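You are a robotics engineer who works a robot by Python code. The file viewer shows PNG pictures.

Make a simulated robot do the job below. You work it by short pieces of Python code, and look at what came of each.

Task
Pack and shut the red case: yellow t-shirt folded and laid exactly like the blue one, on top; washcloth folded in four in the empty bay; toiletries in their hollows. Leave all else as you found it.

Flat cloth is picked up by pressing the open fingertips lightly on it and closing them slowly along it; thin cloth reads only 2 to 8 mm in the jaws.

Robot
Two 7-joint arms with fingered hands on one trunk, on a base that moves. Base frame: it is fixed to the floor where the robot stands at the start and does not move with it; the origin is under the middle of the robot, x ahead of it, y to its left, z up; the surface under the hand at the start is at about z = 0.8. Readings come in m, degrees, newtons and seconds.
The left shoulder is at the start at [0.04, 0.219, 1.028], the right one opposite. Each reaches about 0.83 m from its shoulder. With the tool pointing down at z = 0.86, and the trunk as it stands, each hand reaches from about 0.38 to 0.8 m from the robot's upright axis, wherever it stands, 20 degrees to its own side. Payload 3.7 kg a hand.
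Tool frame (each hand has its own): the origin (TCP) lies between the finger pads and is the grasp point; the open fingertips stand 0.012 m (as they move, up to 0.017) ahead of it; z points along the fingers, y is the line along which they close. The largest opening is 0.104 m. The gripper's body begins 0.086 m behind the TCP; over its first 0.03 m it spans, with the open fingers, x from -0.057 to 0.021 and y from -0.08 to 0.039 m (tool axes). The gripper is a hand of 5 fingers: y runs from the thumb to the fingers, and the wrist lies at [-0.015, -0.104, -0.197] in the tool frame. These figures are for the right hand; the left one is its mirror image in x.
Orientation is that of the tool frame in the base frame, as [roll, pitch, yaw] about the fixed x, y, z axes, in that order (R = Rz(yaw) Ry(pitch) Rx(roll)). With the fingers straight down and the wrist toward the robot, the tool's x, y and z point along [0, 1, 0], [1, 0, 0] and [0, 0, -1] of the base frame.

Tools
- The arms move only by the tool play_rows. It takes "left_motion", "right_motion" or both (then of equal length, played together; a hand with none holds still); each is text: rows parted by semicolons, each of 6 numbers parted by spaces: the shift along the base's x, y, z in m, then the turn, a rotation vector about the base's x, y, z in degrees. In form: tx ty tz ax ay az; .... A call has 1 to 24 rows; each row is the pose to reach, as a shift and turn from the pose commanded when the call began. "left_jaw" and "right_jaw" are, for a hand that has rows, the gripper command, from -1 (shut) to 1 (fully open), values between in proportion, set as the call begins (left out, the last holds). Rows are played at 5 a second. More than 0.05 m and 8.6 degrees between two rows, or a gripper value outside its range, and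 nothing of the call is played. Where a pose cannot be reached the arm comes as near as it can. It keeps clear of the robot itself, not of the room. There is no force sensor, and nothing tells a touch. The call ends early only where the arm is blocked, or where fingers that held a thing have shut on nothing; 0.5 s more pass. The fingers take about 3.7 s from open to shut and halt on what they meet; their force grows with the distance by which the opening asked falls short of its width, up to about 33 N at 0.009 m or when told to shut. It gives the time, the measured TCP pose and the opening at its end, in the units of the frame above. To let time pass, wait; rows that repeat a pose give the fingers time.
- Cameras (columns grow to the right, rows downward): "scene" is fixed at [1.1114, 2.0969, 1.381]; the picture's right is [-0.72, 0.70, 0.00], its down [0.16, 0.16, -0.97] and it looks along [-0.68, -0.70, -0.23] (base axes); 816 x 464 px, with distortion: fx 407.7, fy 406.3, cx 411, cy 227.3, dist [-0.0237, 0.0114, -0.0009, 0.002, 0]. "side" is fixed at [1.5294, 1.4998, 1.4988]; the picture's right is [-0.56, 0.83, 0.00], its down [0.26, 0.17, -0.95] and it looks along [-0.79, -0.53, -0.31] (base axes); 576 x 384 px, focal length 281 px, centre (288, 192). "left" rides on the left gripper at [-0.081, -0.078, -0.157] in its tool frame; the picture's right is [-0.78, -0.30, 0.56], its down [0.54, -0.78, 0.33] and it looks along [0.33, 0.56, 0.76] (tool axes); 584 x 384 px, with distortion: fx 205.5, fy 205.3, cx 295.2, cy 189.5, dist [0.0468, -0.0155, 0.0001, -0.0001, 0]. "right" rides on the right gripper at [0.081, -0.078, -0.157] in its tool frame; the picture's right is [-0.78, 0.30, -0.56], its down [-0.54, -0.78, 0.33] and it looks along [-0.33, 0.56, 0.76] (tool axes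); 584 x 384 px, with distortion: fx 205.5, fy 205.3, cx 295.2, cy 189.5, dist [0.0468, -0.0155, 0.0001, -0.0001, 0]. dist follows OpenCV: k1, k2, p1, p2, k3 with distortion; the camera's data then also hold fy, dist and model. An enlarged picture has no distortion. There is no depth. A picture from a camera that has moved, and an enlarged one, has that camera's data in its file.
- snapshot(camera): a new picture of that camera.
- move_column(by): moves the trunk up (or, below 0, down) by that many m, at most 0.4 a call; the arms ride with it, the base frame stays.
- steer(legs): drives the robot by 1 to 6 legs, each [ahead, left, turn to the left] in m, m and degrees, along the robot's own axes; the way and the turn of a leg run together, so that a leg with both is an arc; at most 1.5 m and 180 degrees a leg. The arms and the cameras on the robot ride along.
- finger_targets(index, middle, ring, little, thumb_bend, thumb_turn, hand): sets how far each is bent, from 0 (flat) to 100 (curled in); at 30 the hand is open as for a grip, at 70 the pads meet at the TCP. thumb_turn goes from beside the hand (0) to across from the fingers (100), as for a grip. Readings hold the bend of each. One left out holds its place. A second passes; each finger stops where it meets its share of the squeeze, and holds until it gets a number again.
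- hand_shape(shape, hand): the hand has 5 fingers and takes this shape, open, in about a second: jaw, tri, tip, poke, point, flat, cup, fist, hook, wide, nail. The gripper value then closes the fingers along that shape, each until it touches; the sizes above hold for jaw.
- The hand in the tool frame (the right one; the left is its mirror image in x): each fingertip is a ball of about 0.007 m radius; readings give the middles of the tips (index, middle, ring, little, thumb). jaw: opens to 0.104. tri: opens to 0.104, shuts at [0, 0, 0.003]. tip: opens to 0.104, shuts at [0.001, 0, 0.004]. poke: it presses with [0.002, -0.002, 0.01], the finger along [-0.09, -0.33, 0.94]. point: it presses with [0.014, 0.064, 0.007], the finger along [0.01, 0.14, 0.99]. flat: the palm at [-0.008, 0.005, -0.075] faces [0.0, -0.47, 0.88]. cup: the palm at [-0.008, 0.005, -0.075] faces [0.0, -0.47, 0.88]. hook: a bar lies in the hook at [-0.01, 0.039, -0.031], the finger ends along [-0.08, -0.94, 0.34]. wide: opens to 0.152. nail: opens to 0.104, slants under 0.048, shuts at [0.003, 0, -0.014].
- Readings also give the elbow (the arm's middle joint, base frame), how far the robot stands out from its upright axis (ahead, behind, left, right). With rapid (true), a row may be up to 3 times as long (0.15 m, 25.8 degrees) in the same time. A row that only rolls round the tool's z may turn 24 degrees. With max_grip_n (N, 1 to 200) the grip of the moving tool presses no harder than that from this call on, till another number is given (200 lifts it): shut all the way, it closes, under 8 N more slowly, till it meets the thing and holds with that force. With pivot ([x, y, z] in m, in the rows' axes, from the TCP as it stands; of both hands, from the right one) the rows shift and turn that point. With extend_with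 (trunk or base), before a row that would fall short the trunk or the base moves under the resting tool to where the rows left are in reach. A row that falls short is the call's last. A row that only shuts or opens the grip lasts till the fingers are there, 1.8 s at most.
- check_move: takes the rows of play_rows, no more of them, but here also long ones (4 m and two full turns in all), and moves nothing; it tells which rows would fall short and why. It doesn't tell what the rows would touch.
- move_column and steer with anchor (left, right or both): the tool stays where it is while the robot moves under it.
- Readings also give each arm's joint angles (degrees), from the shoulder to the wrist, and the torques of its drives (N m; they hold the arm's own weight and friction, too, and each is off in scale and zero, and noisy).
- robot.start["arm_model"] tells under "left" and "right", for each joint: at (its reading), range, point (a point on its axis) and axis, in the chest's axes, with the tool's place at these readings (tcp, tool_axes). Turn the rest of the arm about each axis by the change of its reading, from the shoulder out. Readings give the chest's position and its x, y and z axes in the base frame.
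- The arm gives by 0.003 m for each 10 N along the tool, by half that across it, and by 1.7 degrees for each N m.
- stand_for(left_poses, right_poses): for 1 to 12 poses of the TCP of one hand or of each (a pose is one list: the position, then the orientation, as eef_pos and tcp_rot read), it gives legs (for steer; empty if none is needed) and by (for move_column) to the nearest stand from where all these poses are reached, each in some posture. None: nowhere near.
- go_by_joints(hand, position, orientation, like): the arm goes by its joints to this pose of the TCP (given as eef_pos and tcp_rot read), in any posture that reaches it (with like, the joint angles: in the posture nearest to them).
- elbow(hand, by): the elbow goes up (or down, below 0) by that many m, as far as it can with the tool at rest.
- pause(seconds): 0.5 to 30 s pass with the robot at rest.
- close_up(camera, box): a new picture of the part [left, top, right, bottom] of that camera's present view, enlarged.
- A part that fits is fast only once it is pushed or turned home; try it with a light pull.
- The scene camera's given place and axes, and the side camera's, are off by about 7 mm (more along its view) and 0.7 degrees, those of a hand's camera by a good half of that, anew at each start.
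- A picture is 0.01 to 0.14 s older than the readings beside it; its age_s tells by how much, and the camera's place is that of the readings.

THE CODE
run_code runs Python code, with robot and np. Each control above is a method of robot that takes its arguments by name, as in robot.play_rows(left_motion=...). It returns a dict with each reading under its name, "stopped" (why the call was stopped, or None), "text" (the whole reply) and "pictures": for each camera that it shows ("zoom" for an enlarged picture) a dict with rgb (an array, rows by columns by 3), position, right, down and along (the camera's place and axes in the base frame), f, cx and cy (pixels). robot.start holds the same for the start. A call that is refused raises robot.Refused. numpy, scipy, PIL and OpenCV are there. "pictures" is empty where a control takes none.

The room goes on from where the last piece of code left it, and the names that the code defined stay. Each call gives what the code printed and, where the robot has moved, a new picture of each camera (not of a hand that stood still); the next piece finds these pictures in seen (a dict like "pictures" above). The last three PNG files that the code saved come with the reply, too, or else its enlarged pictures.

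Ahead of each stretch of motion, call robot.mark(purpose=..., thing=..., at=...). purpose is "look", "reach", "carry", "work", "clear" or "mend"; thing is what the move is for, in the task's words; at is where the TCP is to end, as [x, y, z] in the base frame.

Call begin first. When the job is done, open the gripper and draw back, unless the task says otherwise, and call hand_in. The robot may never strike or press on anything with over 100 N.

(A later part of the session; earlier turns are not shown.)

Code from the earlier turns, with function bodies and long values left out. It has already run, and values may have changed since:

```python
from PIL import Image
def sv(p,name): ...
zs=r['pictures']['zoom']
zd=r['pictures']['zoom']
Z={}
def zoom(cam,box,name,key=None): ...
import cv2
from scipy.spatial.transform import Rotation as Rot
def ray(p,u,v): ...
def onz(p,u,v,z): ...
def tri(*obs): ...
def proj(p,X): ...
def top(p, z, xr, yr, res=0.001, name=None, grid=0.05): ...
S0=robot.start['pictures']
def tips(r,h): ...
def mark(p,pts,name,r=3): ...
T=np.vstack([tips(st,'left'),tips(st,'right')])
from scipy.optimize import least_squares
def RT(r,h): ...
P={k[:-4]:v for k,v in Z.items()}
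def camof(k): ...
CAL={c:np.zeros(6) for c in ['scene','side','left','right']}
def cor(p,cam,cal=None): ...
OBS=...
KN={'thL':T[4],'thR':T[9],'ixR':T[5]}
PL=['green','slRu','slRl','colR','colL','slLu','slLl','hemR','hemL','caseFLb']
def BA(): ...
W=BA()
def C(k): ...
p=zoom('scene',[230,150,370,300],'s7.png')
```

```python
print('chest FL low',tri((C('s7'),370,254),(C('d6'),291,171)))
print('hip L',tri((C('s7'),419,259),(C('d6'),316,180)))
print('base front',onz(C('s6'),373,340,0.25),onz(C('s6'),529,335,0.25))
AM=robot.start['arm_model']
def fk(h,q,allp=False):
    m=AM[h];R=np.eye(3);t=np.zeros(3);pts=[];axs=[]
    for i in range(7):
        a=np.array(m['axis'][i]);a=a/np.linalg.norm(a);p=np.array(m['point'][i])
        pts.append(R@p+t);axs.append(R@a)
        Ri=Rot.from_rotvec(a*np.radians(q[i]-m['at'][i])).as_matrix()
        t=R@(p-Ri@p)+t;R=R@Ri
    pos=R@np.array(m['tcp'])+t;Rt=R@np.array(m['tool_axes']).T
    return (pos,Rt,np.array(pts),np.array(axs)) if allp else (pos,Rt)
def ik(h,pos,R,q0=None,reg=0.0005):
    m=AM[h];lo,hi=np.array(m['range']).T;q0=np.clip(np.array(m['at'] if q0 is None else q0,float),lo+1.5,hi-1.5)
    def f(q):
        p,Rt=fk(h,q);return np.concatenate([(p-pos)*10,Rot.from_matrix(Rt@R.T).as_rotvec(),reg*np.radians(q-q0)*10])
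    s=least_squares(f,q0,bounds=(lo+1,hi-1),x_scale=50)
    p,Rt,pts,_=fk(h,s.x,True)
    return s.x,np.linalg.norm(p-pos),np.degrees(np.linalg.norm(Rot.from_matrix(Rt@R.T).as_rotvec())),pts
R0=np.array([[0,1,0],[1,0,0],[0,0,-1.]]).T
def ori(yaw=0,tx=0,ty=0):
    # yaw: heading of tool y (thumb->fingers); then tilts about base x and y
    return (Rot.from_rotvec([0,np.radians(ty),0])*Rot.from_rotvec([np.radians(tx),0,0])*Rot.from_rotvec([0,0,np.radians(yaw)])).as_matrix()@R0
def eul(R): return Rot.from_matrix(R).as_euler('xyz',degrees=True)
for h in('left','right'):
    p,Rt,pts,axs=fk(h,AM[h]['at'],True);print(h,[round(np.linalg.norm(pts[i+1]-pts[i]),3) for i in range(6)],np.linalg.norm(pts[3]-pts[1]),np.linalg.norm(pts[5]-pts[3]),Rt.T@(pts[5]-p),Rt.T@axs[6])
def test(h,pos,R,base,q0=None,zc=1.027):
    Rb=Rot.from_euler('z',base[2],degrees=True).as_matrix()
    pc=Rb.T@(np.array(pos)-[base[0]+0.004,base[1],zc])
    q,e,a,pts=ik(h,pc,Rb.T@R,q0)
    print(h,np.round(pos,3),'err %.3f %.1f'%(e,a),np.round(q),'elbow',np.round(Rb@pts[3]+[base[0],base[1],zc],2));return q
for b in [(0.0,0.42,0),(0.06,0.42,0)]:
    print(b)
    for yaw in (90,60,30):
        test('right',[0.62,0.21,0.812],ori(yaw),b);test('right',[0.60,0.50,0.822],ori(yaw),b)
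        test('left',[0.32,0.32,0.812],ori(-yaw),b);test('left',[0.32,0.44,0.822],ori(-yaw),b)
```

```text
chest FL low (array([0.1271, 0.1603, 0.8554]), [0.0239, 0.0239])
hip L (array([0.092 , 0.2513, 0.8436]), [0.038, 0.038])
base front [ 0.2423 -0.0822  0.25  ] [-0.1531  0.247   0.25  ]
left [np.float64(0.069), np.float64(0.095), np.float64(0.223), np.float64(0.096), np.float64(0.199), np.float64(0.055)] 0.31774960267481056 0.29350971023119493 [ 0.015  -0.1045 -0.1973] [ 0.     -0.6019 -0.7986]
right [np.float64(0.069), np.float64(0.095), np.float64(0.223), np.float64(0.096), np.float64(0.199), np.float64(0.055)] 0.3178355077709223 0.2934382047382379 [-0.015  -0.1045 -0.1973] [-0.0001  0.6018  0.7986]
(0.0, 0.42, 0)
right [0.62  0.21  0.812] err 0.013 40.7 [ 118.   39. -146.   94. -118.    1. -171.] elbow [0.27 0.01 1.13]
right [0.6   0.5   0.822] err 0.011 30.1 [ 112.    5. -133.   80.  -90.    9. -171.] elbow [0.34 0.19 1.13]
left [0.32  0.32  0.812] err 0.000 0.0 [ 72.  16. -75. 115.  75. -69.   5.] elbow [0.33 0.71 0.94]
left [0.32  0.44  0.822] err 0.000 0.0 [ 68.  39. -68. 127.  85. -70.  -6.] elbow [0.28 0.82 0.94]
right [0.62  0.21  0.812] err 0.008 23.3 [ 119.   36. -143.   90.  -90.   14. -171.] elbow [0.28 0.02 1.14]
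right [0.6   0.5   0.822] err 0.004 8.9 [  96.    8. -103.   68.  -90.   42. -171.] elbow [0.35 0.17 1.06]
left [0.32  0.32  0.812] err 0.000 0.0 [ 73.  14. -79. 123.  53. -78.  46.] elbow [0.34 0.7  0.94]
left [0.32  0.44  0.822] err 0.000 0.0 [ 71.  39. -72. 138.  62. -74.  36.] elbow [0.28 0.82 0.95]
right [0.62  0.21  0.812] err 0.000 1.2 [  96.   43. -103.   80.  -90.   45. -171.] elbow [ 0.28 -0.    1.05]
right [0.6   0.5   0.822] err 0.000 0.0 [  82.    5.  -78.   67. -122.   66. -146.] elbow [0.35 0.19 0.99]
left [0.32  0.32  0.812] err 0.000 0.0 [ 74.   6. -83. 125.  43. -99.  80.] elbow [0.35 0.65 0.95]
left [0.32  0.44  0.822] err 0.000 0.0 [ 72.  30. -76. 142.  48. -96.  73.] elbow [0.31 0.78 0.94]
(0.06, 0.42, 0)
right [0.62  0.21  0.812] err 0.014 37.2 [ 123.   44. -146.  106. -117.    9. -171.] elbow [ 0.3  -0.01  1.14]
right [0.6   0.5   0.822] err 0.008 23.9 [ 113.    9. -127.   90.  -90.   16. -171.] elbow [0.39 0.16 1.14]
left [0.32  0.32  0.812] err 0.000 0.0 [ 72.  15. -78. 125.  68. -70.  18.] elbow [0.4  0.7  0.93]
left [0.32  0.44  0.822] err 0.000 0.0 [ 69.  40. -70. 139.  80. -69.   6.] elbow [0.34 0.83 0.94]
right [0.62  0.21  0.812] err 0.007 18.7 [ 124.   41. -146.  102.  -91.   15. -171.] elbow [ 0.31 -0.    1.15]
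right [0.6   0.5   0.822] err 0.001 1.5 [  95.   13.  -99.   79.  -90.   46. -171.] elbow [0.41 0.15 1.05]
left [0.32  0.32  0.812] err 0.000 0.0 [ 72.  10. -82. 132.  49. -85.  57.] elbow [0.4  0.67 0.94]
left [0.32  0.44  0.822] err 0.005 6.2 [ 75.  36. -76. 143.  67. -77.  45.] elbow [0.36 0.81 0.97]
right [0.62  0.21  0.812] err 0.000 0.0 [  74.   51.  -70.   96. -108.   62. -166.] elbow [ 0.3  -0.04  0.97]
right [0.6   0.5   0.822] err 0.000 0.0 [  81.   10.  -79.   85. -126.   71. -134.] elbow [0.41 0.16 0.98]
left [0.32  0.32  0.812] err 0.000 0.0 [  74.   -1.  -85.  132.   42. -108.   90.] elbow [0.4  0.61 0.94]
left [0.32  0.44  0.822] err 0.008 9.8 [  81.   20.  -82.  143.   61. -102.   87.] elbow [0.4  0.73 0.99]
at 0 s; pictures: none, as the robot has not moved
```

```python
import time
def fkfast_setup():
    global MM
    MM={}
    for h in('left','right'):
        m=AM[h];a=np.array(m['axis']);a/=np.linalg.norm(a,axis=1)[:,None]
        K=np.array([[[0,-x[2],x[1]],[x[2],0,-x[0]],[-x[1],x[0],0]] for x in a])
        U,_,Vt=np.linalg.svd(np.array(m['tool_axes']).T)
        MM[h]=(a,np.array(m['point']),K,K@K,np.array(m['at']),np.array(m['tcp']),U@Vt,np.array(m['range']))
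fkfast_setup()
I3=np.eye(3)
def fk(h,q,allp=True):
    a,p,K,K2,at,tcp,Rt,_=MM[h];R=I3;t=np.zeros(3);pts=np.zeros((7,3));axs=np.zeros((7,3));d=np.radians(np.asarray(q)-at)
    for i in range(7):
        pts[i]=R@p[i]+t;axs[i]=R@a[i];Ri=I3+np.sin(d[i])*K[i]+(1-np.cos(d[i]))*K2[i]
        t=R@(p[i]-Ri@p[i])+t;R=R@Ri
    return R@tcp+t,R@Rt,pts,axs
def ik(h,pos,R,q0,it=60,center=0.3):
    lo,hi=MM[h][7].T;q=np.array(q0,float)
    for k in range(it):
        p,Rt,pts,axs=fk(h,q);e=np.concatenate([(pos-p)*4,Rot.from_matrix(R@Rt.T).as_rotvec()])
        J=np.vstack([np.cross(axs,p-pts).T*4,axs.T]);Ji=J.T@np.linalg.inv(J@J.T+1e-3*np.eye(6))
        g=(np.exp(-(q-lo)/12)-np.exp(-(hi-q)/12))*center*(k<it-8)
        dq=Ji@e+(np.eye(7)-Ji@J)@g;n=np.abs(dq).max()
        if n>0.3:dq*=0.3/n
        q=np.clip(q+np.degrees(dq),lo,hi)
        if n<2e-4:break
    p,Rt,pts,axs=fk(h,q)
    return q,np.linalg.norm(p-pos),np.degrees(np.linalg.norm(Rot.from_matrix(R@Rt.T).as_rotvec())),pts
SEED={'left':[AM['left']['at']],'right':[AM['right']['at']],'rightF':[[80,30,-70,90,70,-70,10]]}
def chain(h,poses,base,q0,zc=1.027,show=True):
    Rb=Rot.from_euler('z',base[2],degrees=True).as_matrix();o=np.array([base[0]+0.004,base[1],zc]);lo,hi=MM[h][7].T;out=[]
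    for pos,R in poses:
        q0,e,a,pts=ik(h,Rb.T@(np.array(pos)-o),Rb.T@R,q0);mg=min((q0-lo).min(),(hi-q0).min())
        out.append((q0,e,a,mg,pts@Rb.T+o))
        if show:print(' ',h,np.round(pos,2),'err %.3f %.1f marg %d'%(e,a,mg),np.round(q0),'elb',np.round(Rb@pts[3]+o,2))
    return out
for b in [(0.04,0.40,0),(0.04,0.40,20)]:
  print(b,'right fold: R sleeve, L hem')
  for sd in('right','rightF'):
    chain('right',[([0.62,0.21,0.812],ori(70)),([0.61,0.35,0.96],ori(70)),([0.60,0.50,0.83],ori(80,-30))],b,SEED[sd][0])
  chain('left',[([0.32,0.32,0.812],ori(-80)),([0.32,0.38,0.88],ori(-80)),([0.32,0.44,0.83],ori(-80,-30))],b,SEED['left'][0])
for b in [(0.04,0.50,0),(0.02,0.50,-20)]:
  print(b,'left fold: L sleeve, R hem')
  chain('left',[([0.65,0.68,0.812],ori(-70)),([0.64,0.53,0.96],ori(-70)),([0.63,0.38,0.83],ori(-80,30))],b,SEED['left'][0])
  for sd in('right','rightF'):
    chain('right',[([0.34,0.61,0.812],ori(80)),([0.335,0.55,0.88],ori(80)),([0.33,0.49,0.83],ori(80,30))],b,SEED[sd][0])
```

```text
(0.04, 0.4, 0) right fold: R sleeve, L hem
  right [0.62 0.21 0.81] err 0.037 54.7 marg 0 [  70.   34.  -53.   65.  -89.   79. -172.] elb [0.34 0.02 0.95]
  right [0.61 0.35 0.96] err 0.022 32.6 marg 0 [  88.   20.  -58.   66.  -89.   84. -172.] elb [0.39 0.09 1.03]
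  right [0.6  0.5  0.83] err 0.034 60.8 marg 0 [  93.  -23.  -86.    6.  -90.   83. -172.] elb [0.37 0.32 1.04]
  right [0.62 0.21 0.81] err 0.000 0.0 marg 43 [ 76.  40. -68.  70. 101. -71. -45.] elb [ 0.33 -0.01  0.97]
  right [0.61 0.35 0.96] err 0.000 0.0 marg 40 [ 96.  25. -75.  69. 105. -75. -25.] elb [0.38 0.07 1.07]
  right [0.6  0.5  0.83] err 0.022 2.1 marg 0 [ 93. -23. -90.  15.  93. -83. -41.] elb [0.37 0.32 1.04]
  left [0.32 0.32 0.81] err 0.000 0.0 marg 15 [ 79.  20. -84. 128.  66. -65.  29.] elb [0.38 0.71 0.97]
  left [0.32 0.38 0.88] err 0.000 0.0 marg 9 [ 90.  33. -79. 134.  84. -64.  25.] elb [0.36 0.77 1.03]
  left [0.32 0.44 0.83] err 0.000 0.0 marg 4 [ 62.  67. -80. 140.  97. -24. -23.] elb [0.21 0.9  0.96]
(0.04, 0.4, 20) right fold: R sleeve, L hem
  right [0.62 0.21 0.81] err 0.031 45.9 marg 0 [  43.   64.  -27.   89.  -88.   78. -172.] elb [ 0.36 -0.02  0.93]
  right [0.61 0.35 0.96] err 0.014 20.1 marg 0 [  80.   51.  -49.   91.  -88.   87. -172.] elb [0.43 0.05 1.  ]
  right [0.6  0.5  0.83] err 0.014 21.5 marg 0 [  94.   16.  -92.   65.  -89.   82. -172.] elb [0.47 0.25 1.05]
  right [0.62 0.21 0.81] err 0.000 0.0 marg 50 [ 64.  75. -61.  92. 106. -64. -39.] elb [ 0.35 -0.04  0.99]
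  right [0.61 0.35 0.96] err 0.000 0.0 marg 37 [ 91.  56. -67.  92. 100. -78. -13.] elb [0.42 0.04 1.04]
  right [0.6  0.5  0.83] err 0.000 0.0 marg 34 [ 96.  17. -95.  65.  93. -81. -13.] elb [0.47 0.24 1.06]
  left [0.32 0.32 0.81] err 0.000 0.0 marg 25 [ 81.   2. -87. 114.  75. -60.  13.] elb [0.3  0.72 0.98]
  left [0.32 0.38 0.88] err 0.000 0.0 marg 24 [ 92.  13. -82. 120.  91. -60.   8.] elb [0.28 0.77 1.04]
  left [0.32 0.44 0.83] err 0.000 0.0 marg 19 [ 63.  40. -76. 124. 106. -38. -33.] elb [0.16 0.87 0.92]
(0.04, 0.5, 0) left fold: L sleeve, R hem
  left [0.65 0.68 0.81] err 0.000 0.0 marg 42 [ 78.  34. -68.  59. 101. -72. -50.] elb [0.35 0.88 0.98]
  left [0.64 0.53 0.96] err 0.000 0.0 marg 39 [ 97.  17. -75.  56. 105. -75. -31.] elb [0.39 0.79 1.07]
  left [0.63 0.38 0.83] err 0.096 8.8 marg 0 [ 92. -23. -90.   2.  94. -83. -48.] elb [0.37 0.58 1.04]
  right [0.34 0.61 0.81] err 0.000 0.0 marg 23 [  95.   14.  -98.  120. -109.   49. -146.] elb [0.39 0.22 1.05]
  right [0.34 0.55 0.88] err 0.000 0.0 marg 15 [ 105.   27.  -94.  128.  -93.   50. -153.] elb [0.36 0.15 1.1 ]
  right [0.33 0.49 0.83] err 0.000 0.0 marg 6 [ 103.   54. -125.  138. -134.    1. -143.] elb [0.28 0.03 1.06]
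  right [0.34 0.61 0.81] err 0.000 0.0 marg 23 [ 79.  15. -84. 120.  66. -65.  27.] elb [0.39 0.22 0.97]
  right [0.34 0.55 0.88] err 0.000 0.0 marg 15 [ 90.  26. -79. 128.  82. -64.  25.] elb [0.38 0.16 1.03]
  right [0.33 0.49 0.83] err 0.000 0.0 marg 6 [ 64.  59. -81. 138.  84. -25.  -9.] elb [0.25 0.02 0.95]
(0.02, 0.5, -20) left fold: L sleeve, R hem
  left [0.65 0.68 0.81] err 0.000 0.0 marg 47 [ 69.  66. -64.  77. 105. -68. -45.] elb [0.36 0.91 0.99]
  left [0.64 0.53 0.96] err 0.000 0.0 marg 38 [ 94.  48. -72.  76. 101. -77. -21.] elb [0.42 0.82 1.05]
  left [0.63 0.38 0.83] err 0.000 0.0 marg 29 [ 93.   6. -93.  40.  93. -82. -28.] elb [0.44 0.6  1.05]
  right [0.34 0.61 0.81] err 0.000 0.0 marg 0 [  95.   -5.  -98.  101.  -92.   44. -172.] elb [0.3  0.22 1.05]
  right [0.34 0.55 0.88] err 0.003 4.1 marg 0 [  90.    6.  -81.  109.  -89.   62. -172.] elb [0.28 0.16 1.03]
  right [0.33 0.49 0.83] err 0.024 35.1 marg 0 [  46.   23.  -55.  116.  -90.   59. -172.] elb [0.16 0.1  0.83]
  right [0.34 0.61 0.81] err 0.000 0.0 marg 18 [ 82.  -4. -87. 101.  79. -59.   6.] elb [0.29 0.22 0.98]
  right [0.34 0.55 0.88] err 0.000 0.0 marg 29 [ 93.   6. -83. 109.  93. -59.   4.] elb [0.28 0.16 1.05]
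  right [0.33 0.49 0.83] err 0.000 0.0 marg 26 [ 65.  32. -78. 117. 103. -38. -30.] elb [0.17 0.05 0.91]
at 0 s; pictures: none, as the robot has not moved
```

```python
p=zoom('scene',[255,185,335,255],'s8.png');P['s8']=p
p=zoom('side',[205,150,285,215],'d8.png');P['d8']=p
box=[[x,y,z] for x in(0.1,) for y in(-0.12,0.12) for z in(0.8,0.85,0.9)]+[[0,0.12,0.8],[0,0.12,0.85]]
mark(C('s8'),box,'s8.png');mark(C('d8'),box,'d8.png');print(proj(C('s8'),box),proj(C('d8'),box))
```

```text
s8.png (459, 816, 3) 2651.4 1165.8 277.1
d8.png (384, 576, 3) 1660.6 542.0 248.1
[[226.875  342.2672]
 [222.8914 287.5829]
 [218.8701 232.3813]
 [359.1566 394.4459]
 [355.5398 335.8605]
 [351.8863 276.6783]
 [466.9912 373.3236]
 [464.0143 316.4175]] [[130.6915 241.1071]
 [127.6065 205.1122]
 [124.4759 168.5853]
 [264.681  274.8354]
 [262.4494 236.8829]
 [260.1828 198.3346]
 [317.8338 253.2744]
 [316.083  216.5532]]
at 0 s; pictures: s8.png, d8.png
```

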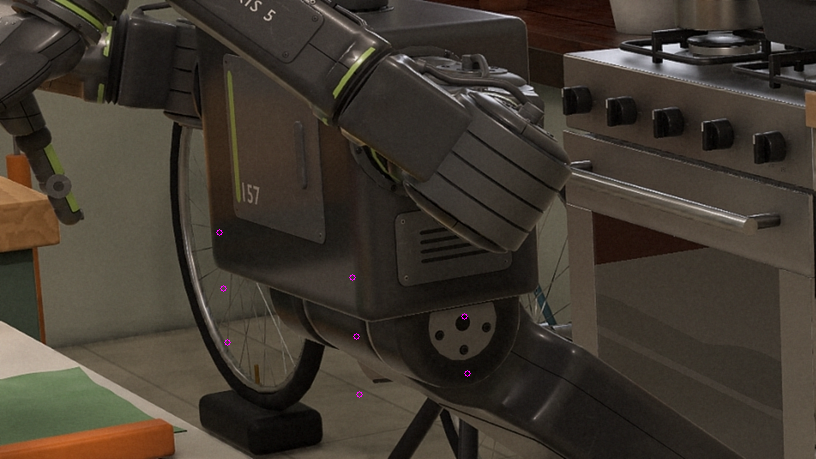

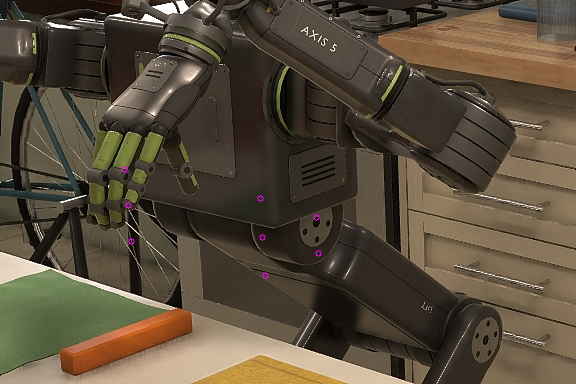

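```python
from scipy.spatial.transform import Slerp
LAST=dict(robot.start); CMD={}
def sync(r,hs=('left','right')):
    for h in hs: CMD[h]=(np.array(r[h+'_eef_pos'],float),RT(r,h))
sync(LAST)
def rep(r,hs=('left','right'),full=False):
    global LAST
    LAST={**LAST,**r}
    print('t',r.get('clock'),'stopped',r['stopped'],'base',r.get('robot x, y, heading'),'chest',r.get('chest position'))
    for h in hs:
        print(' ',h,np.array(r[h+'_eef_pos']),'d',np.round((np.array(r[h+'_eef_pos'])-CMD[h][0])*1000,1),'da %.1f'%np.degrees(np.linalg.norm(Rot.from_matrix(RT(r,h)@CMD[h][1].T).as_rotvec())),'w',r[h+'_width'],'q',np.round(r[h+'_joint angles']).astype(int).tolist(),'tq',r[h+'_joint torques'])
        if full: print('    bend',r[h+'_bend'],'tips',r[h+'_fingertips'],'elbow',r[h+'_elbow'])
def leg(frm,to):
    th=np.radians(to[2]-frm[2]);d=np.array(to[:2])-np.array(frm[:2]);a=-(np.radians(frm[2])+th/2)
    d=np.array([[np.cos(a),-np.sin(a)],[np.sin(a),np.cos(a)]])@d/np.sinc(th/2/np.pi)
    return [round(float(d[0]),4),round(float(d[1]),4),round(float(to[2]-frm[2]),2)]
def drive(*tos,**kw):
    frm=LAST['robot x, y, heading'];legs=[]
    for to in tos: legs.append(leg(frm,to));frm=to
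    print('legs',legs)
    r=robot.steer(legs=legs,**kw);sync(r);rep(r);return r
def ang(A,B): return np.degrees(np.linalg.norm(Rot.from_matrix(A@B.T).as_rotvec()))
def lerp(a,b,s): return (a[0]+(b[0]-a[0])*s, Rot.from_rotvec(Rot.from_matrix(b[1]@a[1].T).as_rotvec()*s).as_matrix()@a[1])
def rows(h,poses):
    p0,Rr=CMD[h]
    return '; '.join(' '.join('%.5f'%x for x in (p-p0))+' '+' '.join('%.3f'%x for x in Rot.from_matrix(R@Rr.T).as_rotvec(degrees=True)) for p,R in poses)
def plan(way,step=0.035,dang=7.5):
    # way: {hand:[(pos,R),...]} equal lengths; step may be a list per segment
    hs=list(way);cur={h:CMD[h] for h in hs};out={h:[] for h in hs}
    for i in range(len(way[hs[0]])):
        st=step[i] if hasattr(step,'__len__') else step
        nx={h:(np.array(way[h][i][0],float),way[h][i][1] if way[h][i][1] is not None else cur[h][1]) for h in hs}
        n=max(1,max(int(np.ceil(max(np.linalg.norm(nx[h][0]-cur[h][0])/st,ang(nx[h][1],cur[h][1])/dang)-1e-6)) for h in hs))
        for h in hs: out[h]+=[lerp(cur[h],nx[h],(k+1)/n) for k in range(n)]
        cur=nx
    return out
def chk(seq):
    n=len(next(iter(seq.values())));idx=sorted(set(np.linspace(0,n-1,min(n,24)).round().astype(int)))
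    r=robot.check_move(**{h+'_motion':rows(h,[seq[h][i] for i in idx]) for h in seq});print(r['text'][:900]);return r
def play(seq,jaw=None,full=False,**kw):
    n=len(next(iter(seq.values())));k=int(np.ceil(n/24));b=np.linspace(0,n,k+1).round().astype(int)
    for i in range(k):
        a={h+'_motion':rows(h,seq[h][b[i]:b[i+1]]) for h in seq}
        if jaw and i==0: a.update({h+'_jaw':float(j) for h,j in jaw.items()})
        r=robot.play_rows(**a,**kw)
        for h in seq: CMD[h]=seq[h][b[i+1]-1]
        bad=r['stopped'] or any(np.linalg.norm(np.array(r[h+'_eef_pos'])-CMD[h][0])>0.012 for h in seq)
        if bad or i==k-1: rep(r,list(seq),full)
        if bad: print('!!',r['text'][:500]);break
    return r
def jw(w): return 2*w/0.104-1
ZT=0.799
O=np.array([0.3116,0.4637,0]);eu=np.array([np.cos(np.radians(-3.5)),np.sin(np.radians(-3.5)),0]);ev=np.array([-eu[1],eu[0],0]);ez=np.array([0,0,1.])
def SH(u,v,h=0): return O+u*eu+v*ev+(ZT+h)*ez
robot.mark(purpose='reach',thing='yellow t-shirt',at=SH(0.333,-0.232,0.02).tolist())
r=drive((0.05,0.41,20))
print(r['text'])
```

```text
legs [[0.1242, 0.3961, 19.9]]
t 3.1 stopped None base [0.0563, 0.4077, 20.0] chest [0.0556, 0.4119, 1.0269]
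  left [0.3772 0.8669 1.0266] d [0. 0. 0.] da 0.0 w 0.1037 q [96, 65, -57, 109, 80, -98, 39] tq [10.85, -3.1, 6.81, -0.06, -0.45, 0.57, 0.01]
  right [0.6034 0.5139 1.0414] d [0. 0. 0.] da 0.0 w 0.1037 q [102, 24, -67, 87, -113, 100, -124] tq [15.27, 0.57, 7.01, -0.57, -0.29, -0.62, -0.06]
clock: 3.1
left_eef_pos: [0.3772, 0.8669, 1.0266]
left_tcp_rot: [-179.4, 0.0, 109.8]
left_width: 0.1037
left_shape: jaw
left_bend: [30.0, 30.0, 30.0, 30.0, 30.0, 97.0]
left_fingertips: [[-0.0061, 0.0588, 0.0026], [0.0112, 0.06, 0.0044], [0.028, 0.0602, -0.0001], [0.0435, 0.0571, -0.0196], [-0.0003, -0.0588, 0.0018]]
left_joint angles: [95.7, 65.2, -56.8, 108.6, 79.7, -98.4, 38.8]
left_joint torques: [10.85, -3.1, 6.81, -0.06, -0.45, 0.57, 0.01]
left_elbow: [0.0599, 0.9429, 1.0529]
right_eef_pos: [0.6034, 0.5139, 1.0414]
right_tcp_rot: [-179.9, 0.0, 109.3]
right_width: 0.1037
right_shape: jaw
right_bend: [30.0, 30.0, 30.0, 30.0, 30.0, 97.0]
right_fingertips: [[0.0059, 0.0584, 0.0026], [-0.0112, 0.0599, 0.0037], [-0.0281, 0.059, 0.0001], [-0.0428, 0.0563, -0.0198], [0.0001, -0.0593, 0.0012]]
right_joint angles: [102.4, 24.5, -67.3, 86.6, -113.4, 100.0, -123.9]
right_joint torques: [15.27, 0.57, 7.01, -0.57, -0.29, -0.62, -0.06]
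right_elbow: [0.4762, 0.2069, 1.0991]
trunk travel left (down, up): [-0.265, 0.207]
robot x, y, heading: [0.0563, 0.4077, 20.0]
stands out: [0.62, 0.41, 0.58, 0.41]
chest position: [0.0556, 0.4119, 1.0269]
chest axes: [[0.9402, 0.3405, -0.0018], [-0.3405, 0.9402, -0.0018], [0.0011, 0.0023, 1.0]]
at 3 s; pictures: scene, right, left, side
```

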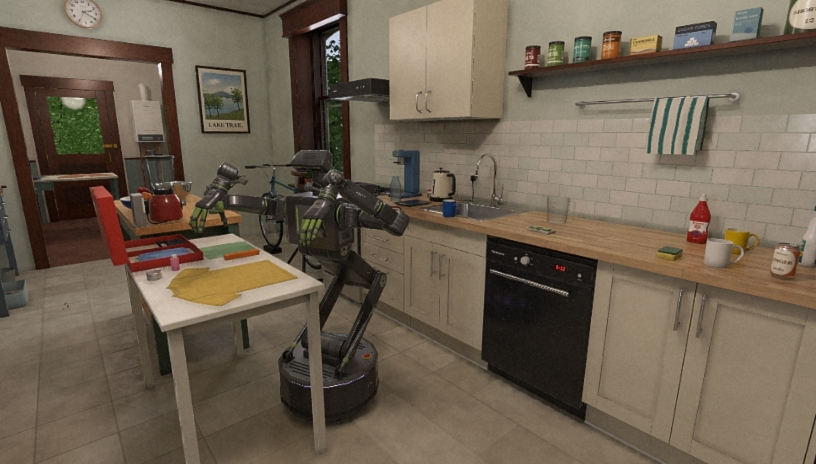

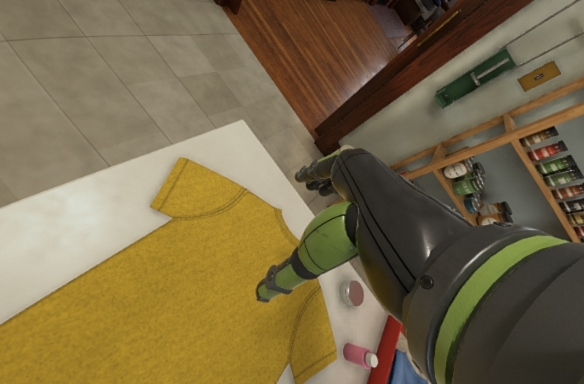

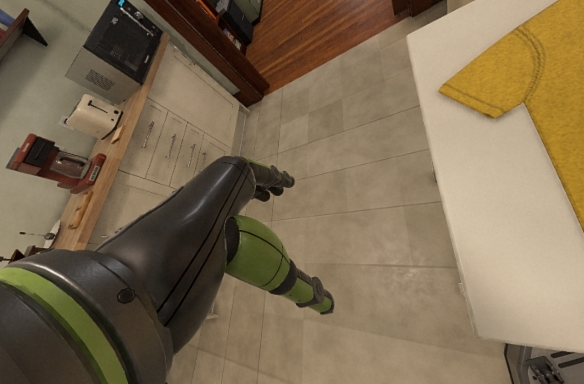

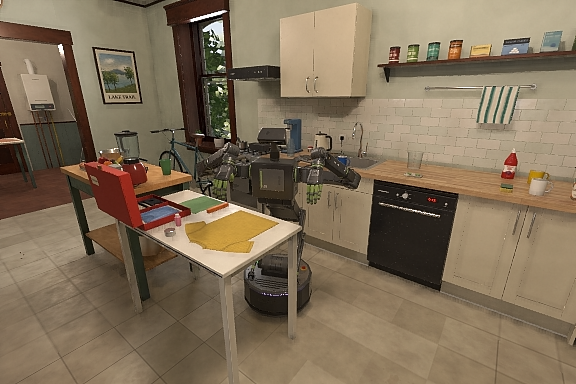

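```python
P['R1']=seen['right'];P['L1']=seen['left']
a=top(C('R1'),0.802,(0.25,0.9),(0.1,0.8),0.001)
b=top(C('L1'),0.802,(0.25,0.9),(0.1,0.8),0.001)
def dots(im,pts,xr,yr,res):
    for X in pts: cv2.circle(im,(int(round((yr[1]-X[1])/res)),int(round((xr[1]-X[0])/res))),3,(255,0,255),1)
    return im
for im,n in((a,'a.png'),(b,'b.png')): Image.fromarray(dots(im,[W[k] for k in PL],(0.25,0.9),(0.1,0.8),0.001)).save(n)
T=np.vstack([tips(LAST,'left'),tips(LAST,'right')])
p=zoom('side',[195,150,335,215],'d9.png');P['d9']=p;mark(C('d9'),T,'d9.png')
```

```text
d9.png (384, 576, 3) 1156.5 382.6 231.1
at 3 s; pictures: a.png, b.png, d9.png
```

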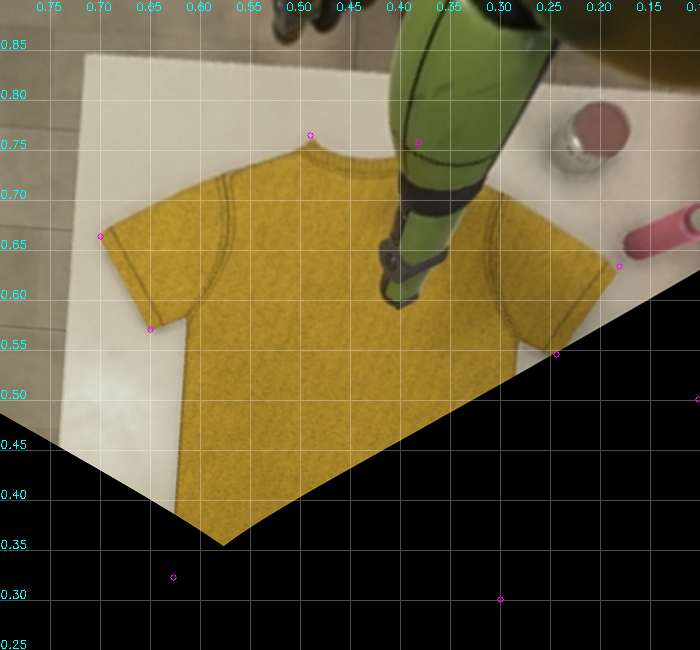

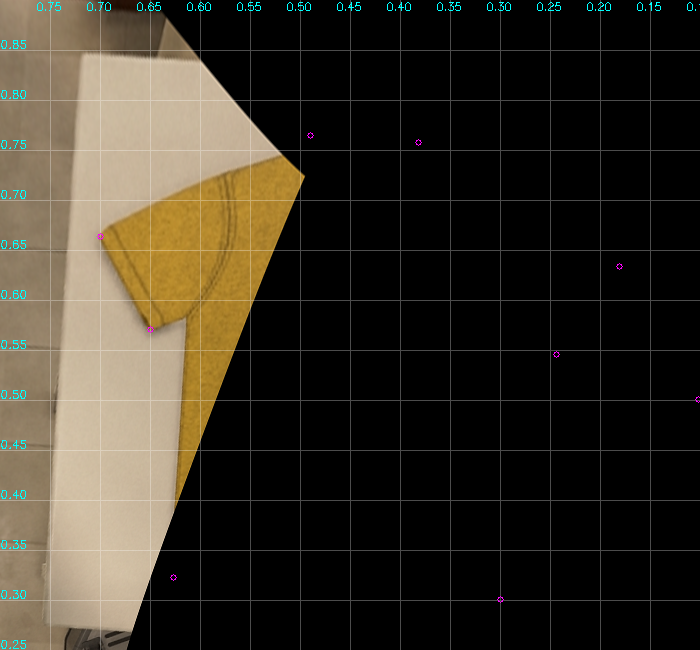

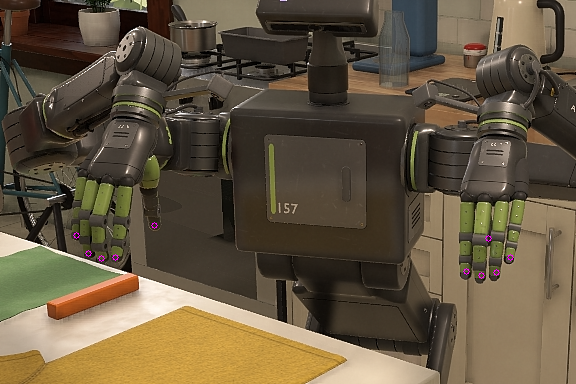

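```python
def base(): return LAST['robot x, y, heading']
gR=SH(0.333,-0.232,0.15);RR=ori(72)
o=chain('right',[(gR,RR)],base(),SEED['rightF'][0]);qg=o[0][0]
Rb=Rot.from_euler('z',base()[2],degrees=True).as_matrix();oc=np.array(LAST['chest position'])
qa=np.array(LAST['right_joint angles'])
for s in np.linspace(0,1,11):
    p,Rt,pts,_=fk('right',qa+(qg-qa)*s);print(round(s,1),Rb@p+oc,'z',Rb@Rt[:,2],'elb',Rb@pts[3]+oc)
```

```text
right [0.63 0.21 0.95] err 0.000 0.0 marg 31 [ 86.  73. -63.  88. 110. -83. -34.] elb [ 0.38 -0.03  1.03]
0.0 [0.6022 0.5129 1.043 ] z [-0.0002  0.0024 -1.    ] elb [0.4765 0.2085 1.0988]
0.1 [0.5532 0.5641 1.0527] z [-0.3419  0.372  -0.863 ] elb [0.4767 0.1825 1.0889]
0.2 [0.5152 0.5917 1.1164] z [-0.6154  0.6526 -0.442 ] elb [0.4745 0.1567 1.0792]
0.3 [0.5216 0.5828 1.2113] z [-0.6356  0.7573  0.1505] elb [0.4697 0.1312 1.0699]
0.4 [0.5828 0.5341 1.2946] z [-0.3358  0.6543  0.6775] elb [0.4625 0.1062 1.0611]
0.5 [0.6797 0.4557 1.3254] z [0.1808 0.3919 0.9021] elb [0.453  0.0819 1.0531]
0.6 [0.7733 0.368  1.2855] z [0.6908 0.0845 0.7181] elb [0.4412 0.0585 1.0461]
0.7 [0.824  0.2938 1.1888] z [ 0.9677 -0.1393  0.2103] elb [0.4273 0.0361 1.04  ]
0.8 [0.8099 0.2472 1.0739] z [ 0.8966 -0.2034 -0.3935] elb [0.4113 0.0149 1.0352]
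0.9 [0.7353 0.2267 0.9844] z [ 0.5204 -0.1245 -0.8448] elb [ 0.3936 -0.0048  1.0316]
1.0 [0.6251 0.216  0.9489] z [ 0.  0. -1.] elb [ 0.3742 -0.023   1.0294]
at 3 s; pictures: none, as the robot has not moved
```

```python
try:
    r=robot.go_by_joints(hand='right',position=gR.tolist(),orientation=eul(RR).tolist(),like=qg.tolist());sync(r,['right']);rep(r)
except robot.Refused as e: print('refused',e)
```

```text
t 9.2 stopped None base [0.0563, 0.4078, 20.0] chest [0.0557, 0.4097, 1.026]
  left [0.3779 0.8646 1.0269] d [ 0.7 -2.3  0.3] da 0.1 w 0.1037 q [96, 65, -57, 108, 80, -98, 39] tq [10.66, -2.52, 6.79, -0.33, -0.45, 0.65, -0.03]
  right [0.63   0.2121 0.9493] d [0. 0. 0.] da 0.0 w 0.1037 q [85, 72, -61, 86, 109, -84, -35] tq [10.26, 0.35, 7.87, 0.88, 0.75, 0.34, -0.06]
at 9 s; pictures: scene, right, side
```

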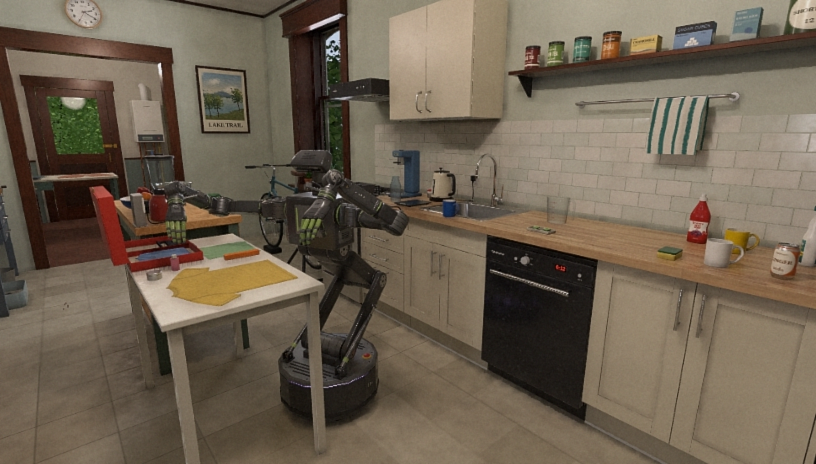

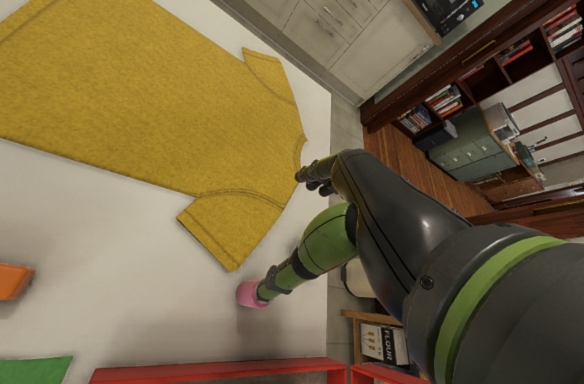

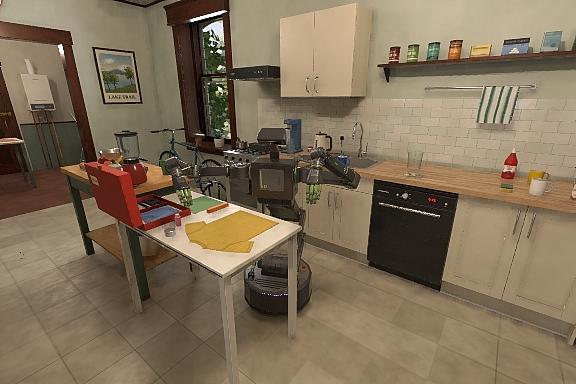

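```python
sync(LAST)
gL=SH(0.020,-0.143);gR=SH(0.333,-0.228);RL=ori(-90);RR=ori(72)
mid=np.array([0.37,0.47,0.95])
seq=plan({'left':[(mid,ori(-65)),(gL+[0.005,0.01,0.075],RL),(gL+0.036*ez,RL)],'right':[(gR+0.11*ez,RR),(gR+0.06*ez,RR),(gR+0.036*ez,RR)]},step=[0.04,0.04,0.02])
print(len(seq['left']));chk(seq)
robot.mark(purpose='reach',thing='yellow t-shirt',at=(gL+0.014*ez).tolist())
r=play(seq,jaw={'left':jw(0.032),'right':jw(0.04)},full=True)
```

```text
20
every row is in reach
left fingertips at the last pose, as now bent (base frame): [[0.316, 0.262, 0.833], [0.333, 0.261, 0.832], [0.35, 0.26, 0.836], [0.365, 0.263, 0.855], [0.322, 0.379, 0.834]]
right fingertips at the last pose, as now bent (base frame): [[0.642, 0.272, 0.832], [0.659, 0.268, 0.831], [0.675, 0.263, 0.835], [0.689, 0.256, 0.854], [0.612, 0.159, 0.833]]
t 14.4 stopped None base [0.0563, 0.4078, 20.0] chest [0.0565, 0.4076, 1.0265]
  left [0.3218 0.3204 0.8363] d [-1.   0.7  1.3] da 0.4 w 0.0321 q [77, -1, -79, 111, 82, -68, 1] tq [12.15, -2.96, 8.07, 1.87, 0.12, 0.73, -0.08]
    bend [58.0, 58.0, 57.0, 57.0, 58.0, 100.0] tips [[-0.0063, 0.0233, 0.0044], [0.0113, 0.0233, 0.0039], [0.0265, 0.0233, -0.0005], [0.0429, 0.026, -0.0119], [-0.0009, -0.0248, 0.003]] elbow [0.3181, 0.7091, 0.9599]
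  right [0.6305 0.2151 0.8347] d [ 0.4 -0.7 -0.3] da 0.2 w 0.0408 q [70, 75, -64, 91, 108, -67, -41] tq [9.61, 3.3, 8.53, 0.88, 0.88, 0.37, 0.0]
    bend [55.0, 55.0, 55.0, 54.0, 55.0, 100.0] tips [[0.0058, 0.0274, 0.004], [-0.0108, 0.0269, 0.0041], [-0.0272, 0.0268, 0.0004], [-0.0418, 0.0297, -0.0118], [0.0004, -0.0277, 0.0034]] elbow [0.359, -0.0349, 1.0021]
at 14 s; pictures: scene, right, left, side
```

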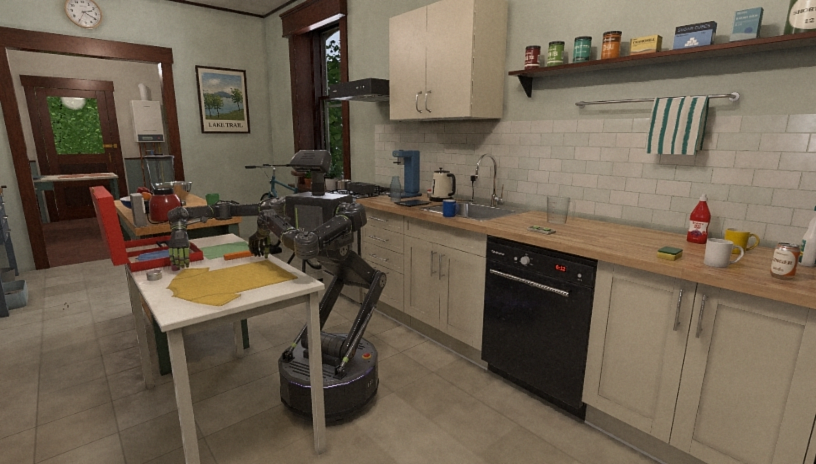

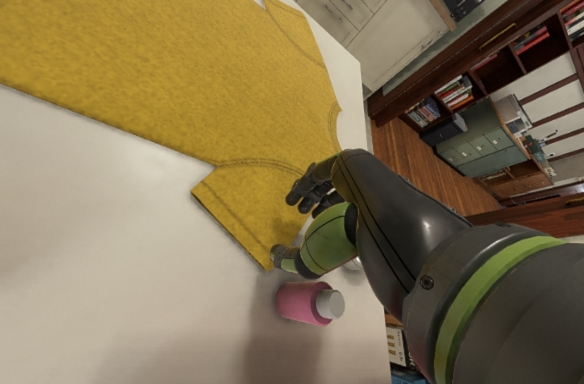

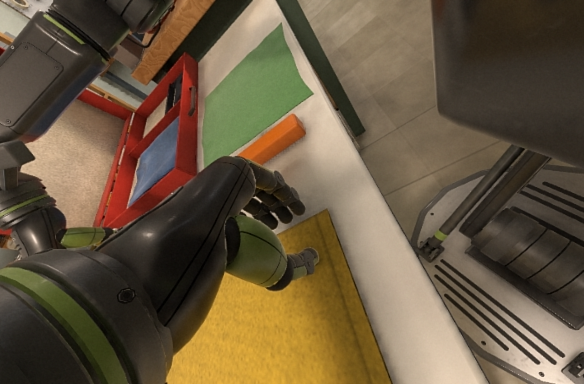

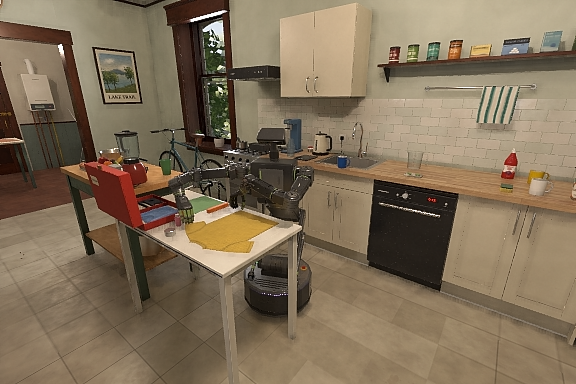

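```python
def hz(h,name,box=None,land=True,z=None):
    box=box or ([215,130,375,300] if h=='right' else [210,140,370,300])
    p=cor(robot.close_up(camera=h,box=box)['pictures']['zoom'],h);im=np.ascontiguousarray(p['rgb']).copy()
    if land:
        for X in tips(LAST,h):
            u,v=proj(p,X);cv2.circle(im,(int(u),int(v)),3,(255,0,255),1)
            Y=X.copy();Y[2]=z or ZT+0.002;u,v=proj(p,Y);cv2.drawMarker(im,(int(u),int(v)),(0,255,255),cv2.MARKER_CROSS,7,1)
    Image.fromarray(im).save(name);return p
def fz(cam,ctr,half,name,pts=None):
    p0=cor(robot.start['pictures'][cam],cam);u,v=proj(p0,ctr);s=p0['f']*half/((np.array(ctr)-p0['position'])@p0['along'])
    H,Wd=p0['rgb'].shape[:2]
    p=cor(robot.close_up(camera=cam,box=[int(u-s),int(v-s*H/Wd),int(u+s),int(v+s*H/Wd)])['pictures']['zoom'],cam)
    if name: mark(p,[] if pts is None else pts,name)
    return p
pr=hz('right','a.png');pl=hz('left','b.png')
T=np.vstack([tips(LAST,'left'),tips(LAST,'right')])
ps=fz('scene',[0.47,0.27,0.83],0.22,'c.png',T)
P['R2']=seen['right'];P['L2']=seen['left']
```

```text
at 14 s; pictures: a.png, b.png, c.png
```

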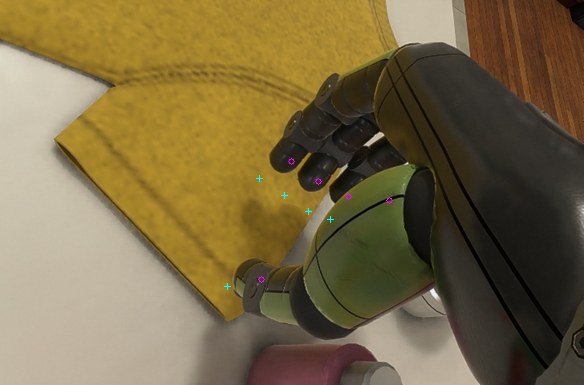

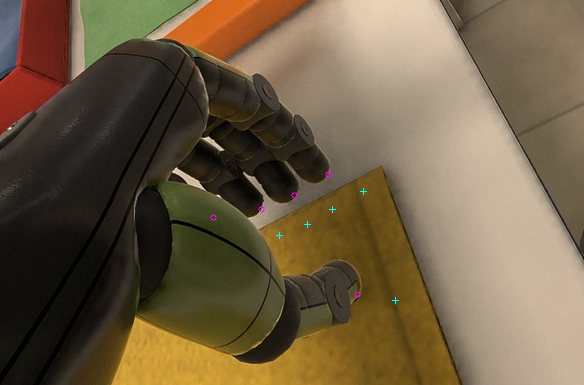

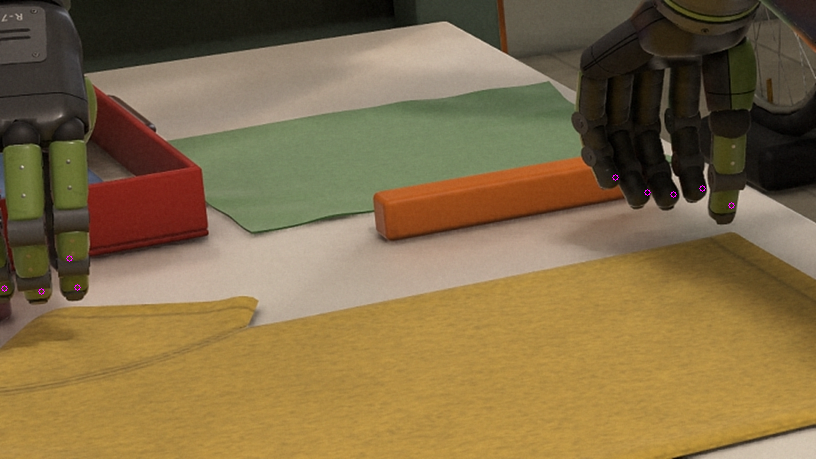

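```python
P['r10']=robot.close_up(camera='right',box=[215,130,375,300])['pictures']['zoom']
P['l10']=robot.close_up(camera='left',box=[210,140,370,300])['pictures']['zoom']
P['s10']=dict(ps); 
for k in('position','right','down','along'): P['s10'][k]=S0['scene'][k]
shot={k:camof(k)+'0' for k in P if camof(k) in('left','right')}
shot.update({'R1':'right1','L1':'left1','R2':'right2','r10':'right2','L2':'left2','l10':'left2'})
for n,o in {'slRl':[('r10',55,142)],'slRu':[('r10',228,322),('R1',337,360)],'hemR':[('l10',382,166),('s10',734,233)],
 'slLu':[('R1',182,157),('L1',439,91)],'slLl':[('R1',150,207),('L1',497,118)],'colL':[('R1',280,209)],'tin':[('R1',355,293)],'bottle':[('R1',371,359),('R2',334,304)],
 'green':[('L2',204,166)],'caseFL':[('L2',178,166)]}.items(): OBS[n]+=o
OBS['caseFL'].pop();OBS['green'].pop()
T2=T.copy();T0=np.vstack([tips(robot.start,'left'),tips(robot.start,'right')])
TIPO=[('s4',731,340,T0[4],'left0'),('d4',497,251,T0[4],'left0'),('s4',337,240,T0[9],'right0'),('d4',178,198,T0[9],'right0'),('s4',133,266,T0[5],'right0'),('d4',83,223,T0[5],'right0'),
 ('r10',286,158,T2[5],'right2'),('r10',315,177,T2[6],'right2'),('r10',250,277,T2[9],'right2'),
 ('l10',313,167,T2[0],'left2'),('l10',282,187,T2[1],'left2'),('l10',248,203,T2[2],'left2'),('l10',342,278,T2[4],'left2'),
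 ('s10',722,211,T2[4],'left2'),('s10',697,190,T2[0],'left2'),('s10',666,197,T2[1],'left2'),('s10',637,196,T2[2],'left2'),('s10',75,288,T2[5],'right2'),('s10',37,291,T2[6],'right2')]
for k in('thL','thR','ixR'): OBS.pop(k,None)
def BA2():
    names=list(OBS); cams=list(CAL); shots=sorted(set(shot.values()));ns=len(shots)
    X0=[tri(*[(cor(P[k],camof(k)),u,v) for k,u,v in OBS[n]])[0] for n in names]
    def parts(x):
        cal={c:x[6*i:6*i+6] for i,c in enumerate(cams)};off=dict(zip(shots,x[25:25+3*ns].reshape(-1,3)));X=x[25+3*ns:].reshape(-1,3)
        Q={}
        for k in {o[0] for n in names for o in OBS[n]}|{t[0] for t in TIPO}:
            Q[k]=cor(P[k],camof(k),cal)
            if k in shot: Q[k]['position']=Q[k]['position']+off[shot[k]]
        return cal,x[24],off,X,Q
    def f(x):
        cal,zt,off,X,Q=parts(x);res=[]
        for c in cams:
            s=(0.006,0.5) if c in('scene','side') else (0.003,0.3)
            res+=list(cal[c][:3]/s[0])+list(cal[c][3:]/np.radians(s[1]))
        for s_ in shots: res+=list(off[s_]/0.003)
        for n,Xi in zip(names,X):
            for k,u,v in OBS[n]: res+=list((proj(Q[k],Xi)-[u,v])/(2.0 if camof(k) in('scene','side') else 1.5))
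            if n in PL: res.append((Xi[2]-zt-(0.0 if n in('caseFLb',) else 0.002 if n=='green' else 0.003))/0.002)
        for k,u,v,Xt,s_ in TIPO: res+=list((proj(Q[k],Xt+off[s_])-[u,v])/3.0)
        return np.array(res)
    x0=np.concatenate([np.concatenate([CAL[c] for c in cams]),[0.799],np.zeros(3*ns),np.ravel(X0)])
    s=least_squares(f,x0,loss='soft_l1',x_scale=0.01)
    cal,zt,off,X,Q=parts(s.x)
    for c in cams: CAL[c]=cal[c]; print(c,CAL[c][:3],np.degrees(CAL[c][3:]))
    print('table',zt,'cost',s.cost);print(off)
    for n,Xi in zip(names,X): print(n,Xi,[np.round(proj(Q[k],Xi)-[u,v],1).tolist() for k,u,v in OBS[n]])
    print([np.round(proj(Q[k],Xt+off[s_])-[u,v],1).tolist() for k,u,v,Xt,s_ in TIPO])
    return dict(zip(names,X))
W=BA2()
pr=hz('right','a.png');pl=hz('left','b.png')
```

```text
scene [-0.0063 -0.0037  0.0007] [ 0.3841  0.5935 -0.3827]
side [-0.0001  0.0014  0.0028] [-0.3508 -0.2058  0.0225]
left [-0.0012 -0.0035 -0.0026] [ 0.1592 -0.1217 -0.422 ]
right [ 0.0045  0.0015 -0.0102] [ 0.0719  0.0221 -0.389 ]
table 0.7980191768766381 cost 32.66886586299435
{'left0': array([ 0.0021, -0.0001, -0.0004]), 'left1': array([0.0016, 0.0032, 0.0003]), 'left2': array([ 0.0006, -0.0036, -0.0018]), 'right0': array([-0.0037, -0.0007, -0.0004]), 'right1': array([-0.0025,  0.0003,  0.0004]), 'right2': array([0.0004, 0.0026, 0.0017])}
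caseFL [0.5183 0.0844 0.8406] [[-1.1, -0.9], [-1.0, -0.4], [0.1, 0.8], [-0.5, 1.8]]
caseFLb [0.5182 0.0844 0.7995] [[0.2, 1.1], [0.1, -0.0], [0.1, -0.3]]
caseFR [ 0.4887 -0.3746  0.8383] [[1.3, 0.4], [-1.5, -0.8], [0.1, -0.6]]
caseBL [0.8079 0.0639 0.8392] [[0.6, 0.9], [-0.0, -0.7], [0.9, -0.7]]
green [0.4973 0.0967 0.7993] [[0.1, 0.0], [0.1, 0.5], [-0.6, -0.2], [0.4, -1.2]]
slRu [0.6296 0.1759 0.8005] [[3.6, 0.9], [1.5, -1.3], [0.1, 0.6], [-0.2, -1.5], [0.6, 0.2], [-0.4, -2.7]]
slRl [0.5427 0.2382 0.8025] [[0.4, 1.5], [0.6, 0.3], [0.8, -1.6], [-0.0, -0.6]]
colR [0.7549 0.3771 0.8002] [[-0.1, -1.3], [-0.6, 0.9], [-0.1, 0.7]]
colL [0.7622 0.485  0.7997] [[-0.1, -0.6], [0.5, 0.2], [0.4, -0.3]]
slLu [0.6616 0.6963 0.8   ] [[-1.3, 0.1], [0.5, -1.6], [-3.1, 0.7], [-0.3, 0.1]]
slLl [0.5681 0.6445 0.8024] [[0.7, 0.4], [-1.7, 0.3], [-0.3, 0.6], [-0.6, -0.5]]
hemR [0.2974 0.2951 0.8015] [[-2.1, 0.3], [-0.2, -0.7], [-0.6, 1.0], [1.0, -0.2], [-2.4, 0.3]]
hemL [0.3189 0.6225 0.801 ] [[0.1, -0.3], [-0.1, 1.2]]
bottle [0.6578 0.1529 0.8656] [[-0.0, 0.4], [-0.0, -0.0], [0.2, -0.5], [-0.2, 0.9], [2.0, 0.6], [0.1, 0.5]]
tin [0.754  0.2154 0.8253] [[0.9, -0.0], [-0.6, 0.7], [0.1, 0.1], [-0.3, -0.3], [0.1, -0.1]]
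[[-1.7, -4.3], [2.4, 1.2], [-2.9, -1.0], [1.1, 1.8], [-0.7, -2.7], [0.9, 2.4], [-1.8, 0.6], [-3.9, 1.0], [2.5, -0.5], [1.2, -0.3], [-1.0, -0.0], [-0.1, -1.3], [-1.9, 5.4], [2.8, -1.9], [-0.8, 2.4], [0.9, 0.6], [3.7, -0.5], [-2.0, -1.4], [0.0, -0.2]]
at 14 s; pictures: a.png, b.png
```

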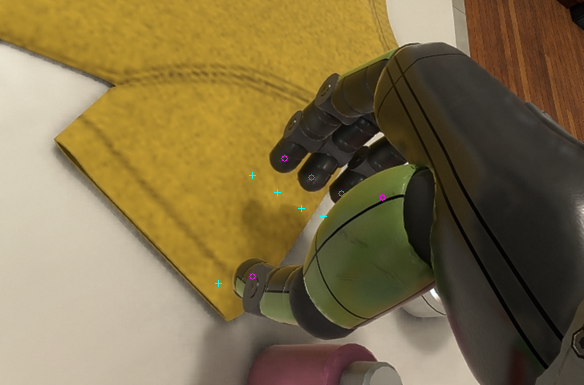

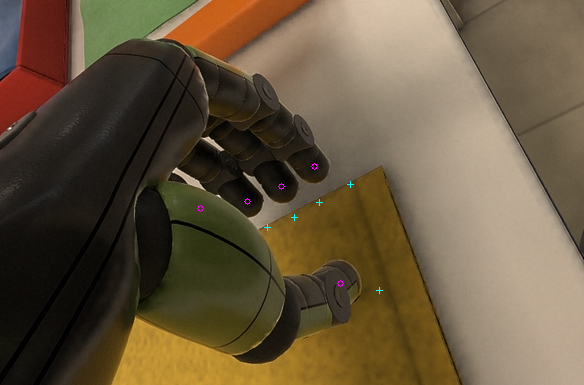

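```python
ZT=0.798;O=np.array([0.308,0.459,0])
gL=np.array([0.322,0.318,0.811]);gR=np.array([0.626,0.211,0.809])
tq0={h:np.array(LAST[h+'_joint torques']) for h in('left','right')}
def force(h,tq0):
    q=LAST[h+'_joint angles'];p,Rt,pts,axs=fk(h,q);J=np.cross(axs,p-pts)
    d=np.array(LAST[h+'_joint torques'])-tq0
    w=np.array([1,1,1,1,2,2,2.]);F=np.linalg.lstsq(J*w[:,None],-d*w,rcond=None)[0]
    return np.array(LAST['chest axes']).T@F
seq=plan({'left':[(gL+0.008*ez,RL),(gL,RL)],'right':[(gR+0.008*ez,RR),(gR,RR)]},step=[0.01,0.003])
r=play(seq,full=True)
for h in tq0: print(h,force(h,tq0[h]))
pr=hz('right','a.png');pl=hz('left','b.png');ps=fz('scene',[0.47,0.27,0.83],0.22,'c.png')
```

```text
t 15.8 stopped None base [0.0563, 0.4078, 20.0] chest [0.0563, 0.4077, 1.0266]
  left [0.3209 0.3188 0.8129] d [-1.1  0.8  1.9] da 0.4 w 0.0321 q [75, -1, -81, 111, 79, -67, 0] tq [11.98, -3.76, 7.52, 1.49, 0.02, 0.64, -0.04]
    bend [58.0, 58.0, 57.0, 57.0, 58.0, 100.0] tips [[-0.0063, 0.0233, 0.0044], [0.0113, 0.0233, 0.0039], [0.0265, 0.0233, -0.0005], [0.0429, 0.026, -0.0119], [-0.0009, -0.0248, 0.003]] elbow [0.314, 0.7099, 0.947]
  right [0.6255 0.2106 0.8092] d [-0.5 -0.4  0.2] da 0.2 w 0.0408 q [67, 77, -65, 92, 109, -64, -43] tq [8.39, 3.43, 7.98, 0.35, 0.65, 0.14, -0.09]
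    bend [55.0, 55.0, 55.0, 54.0, 55.0, 100.0] tips [[0.0058, 0.0274, 0.004], [-0.0108, 0.0269, 0.0041], [-0.0272, 0.0268, 0.0004], [-0.0418, 0.0297, -0.0118], [0.0004, -0.0277, 0.0034]] elbow [0.352, -0.0389, 0.999]
left [-0.1712  1.5549  1.9889]
right [-0.1525  0.6817  2.1931]
at 16 s; pictures: scene, right, left, side, a.png, b.png, c.png
```

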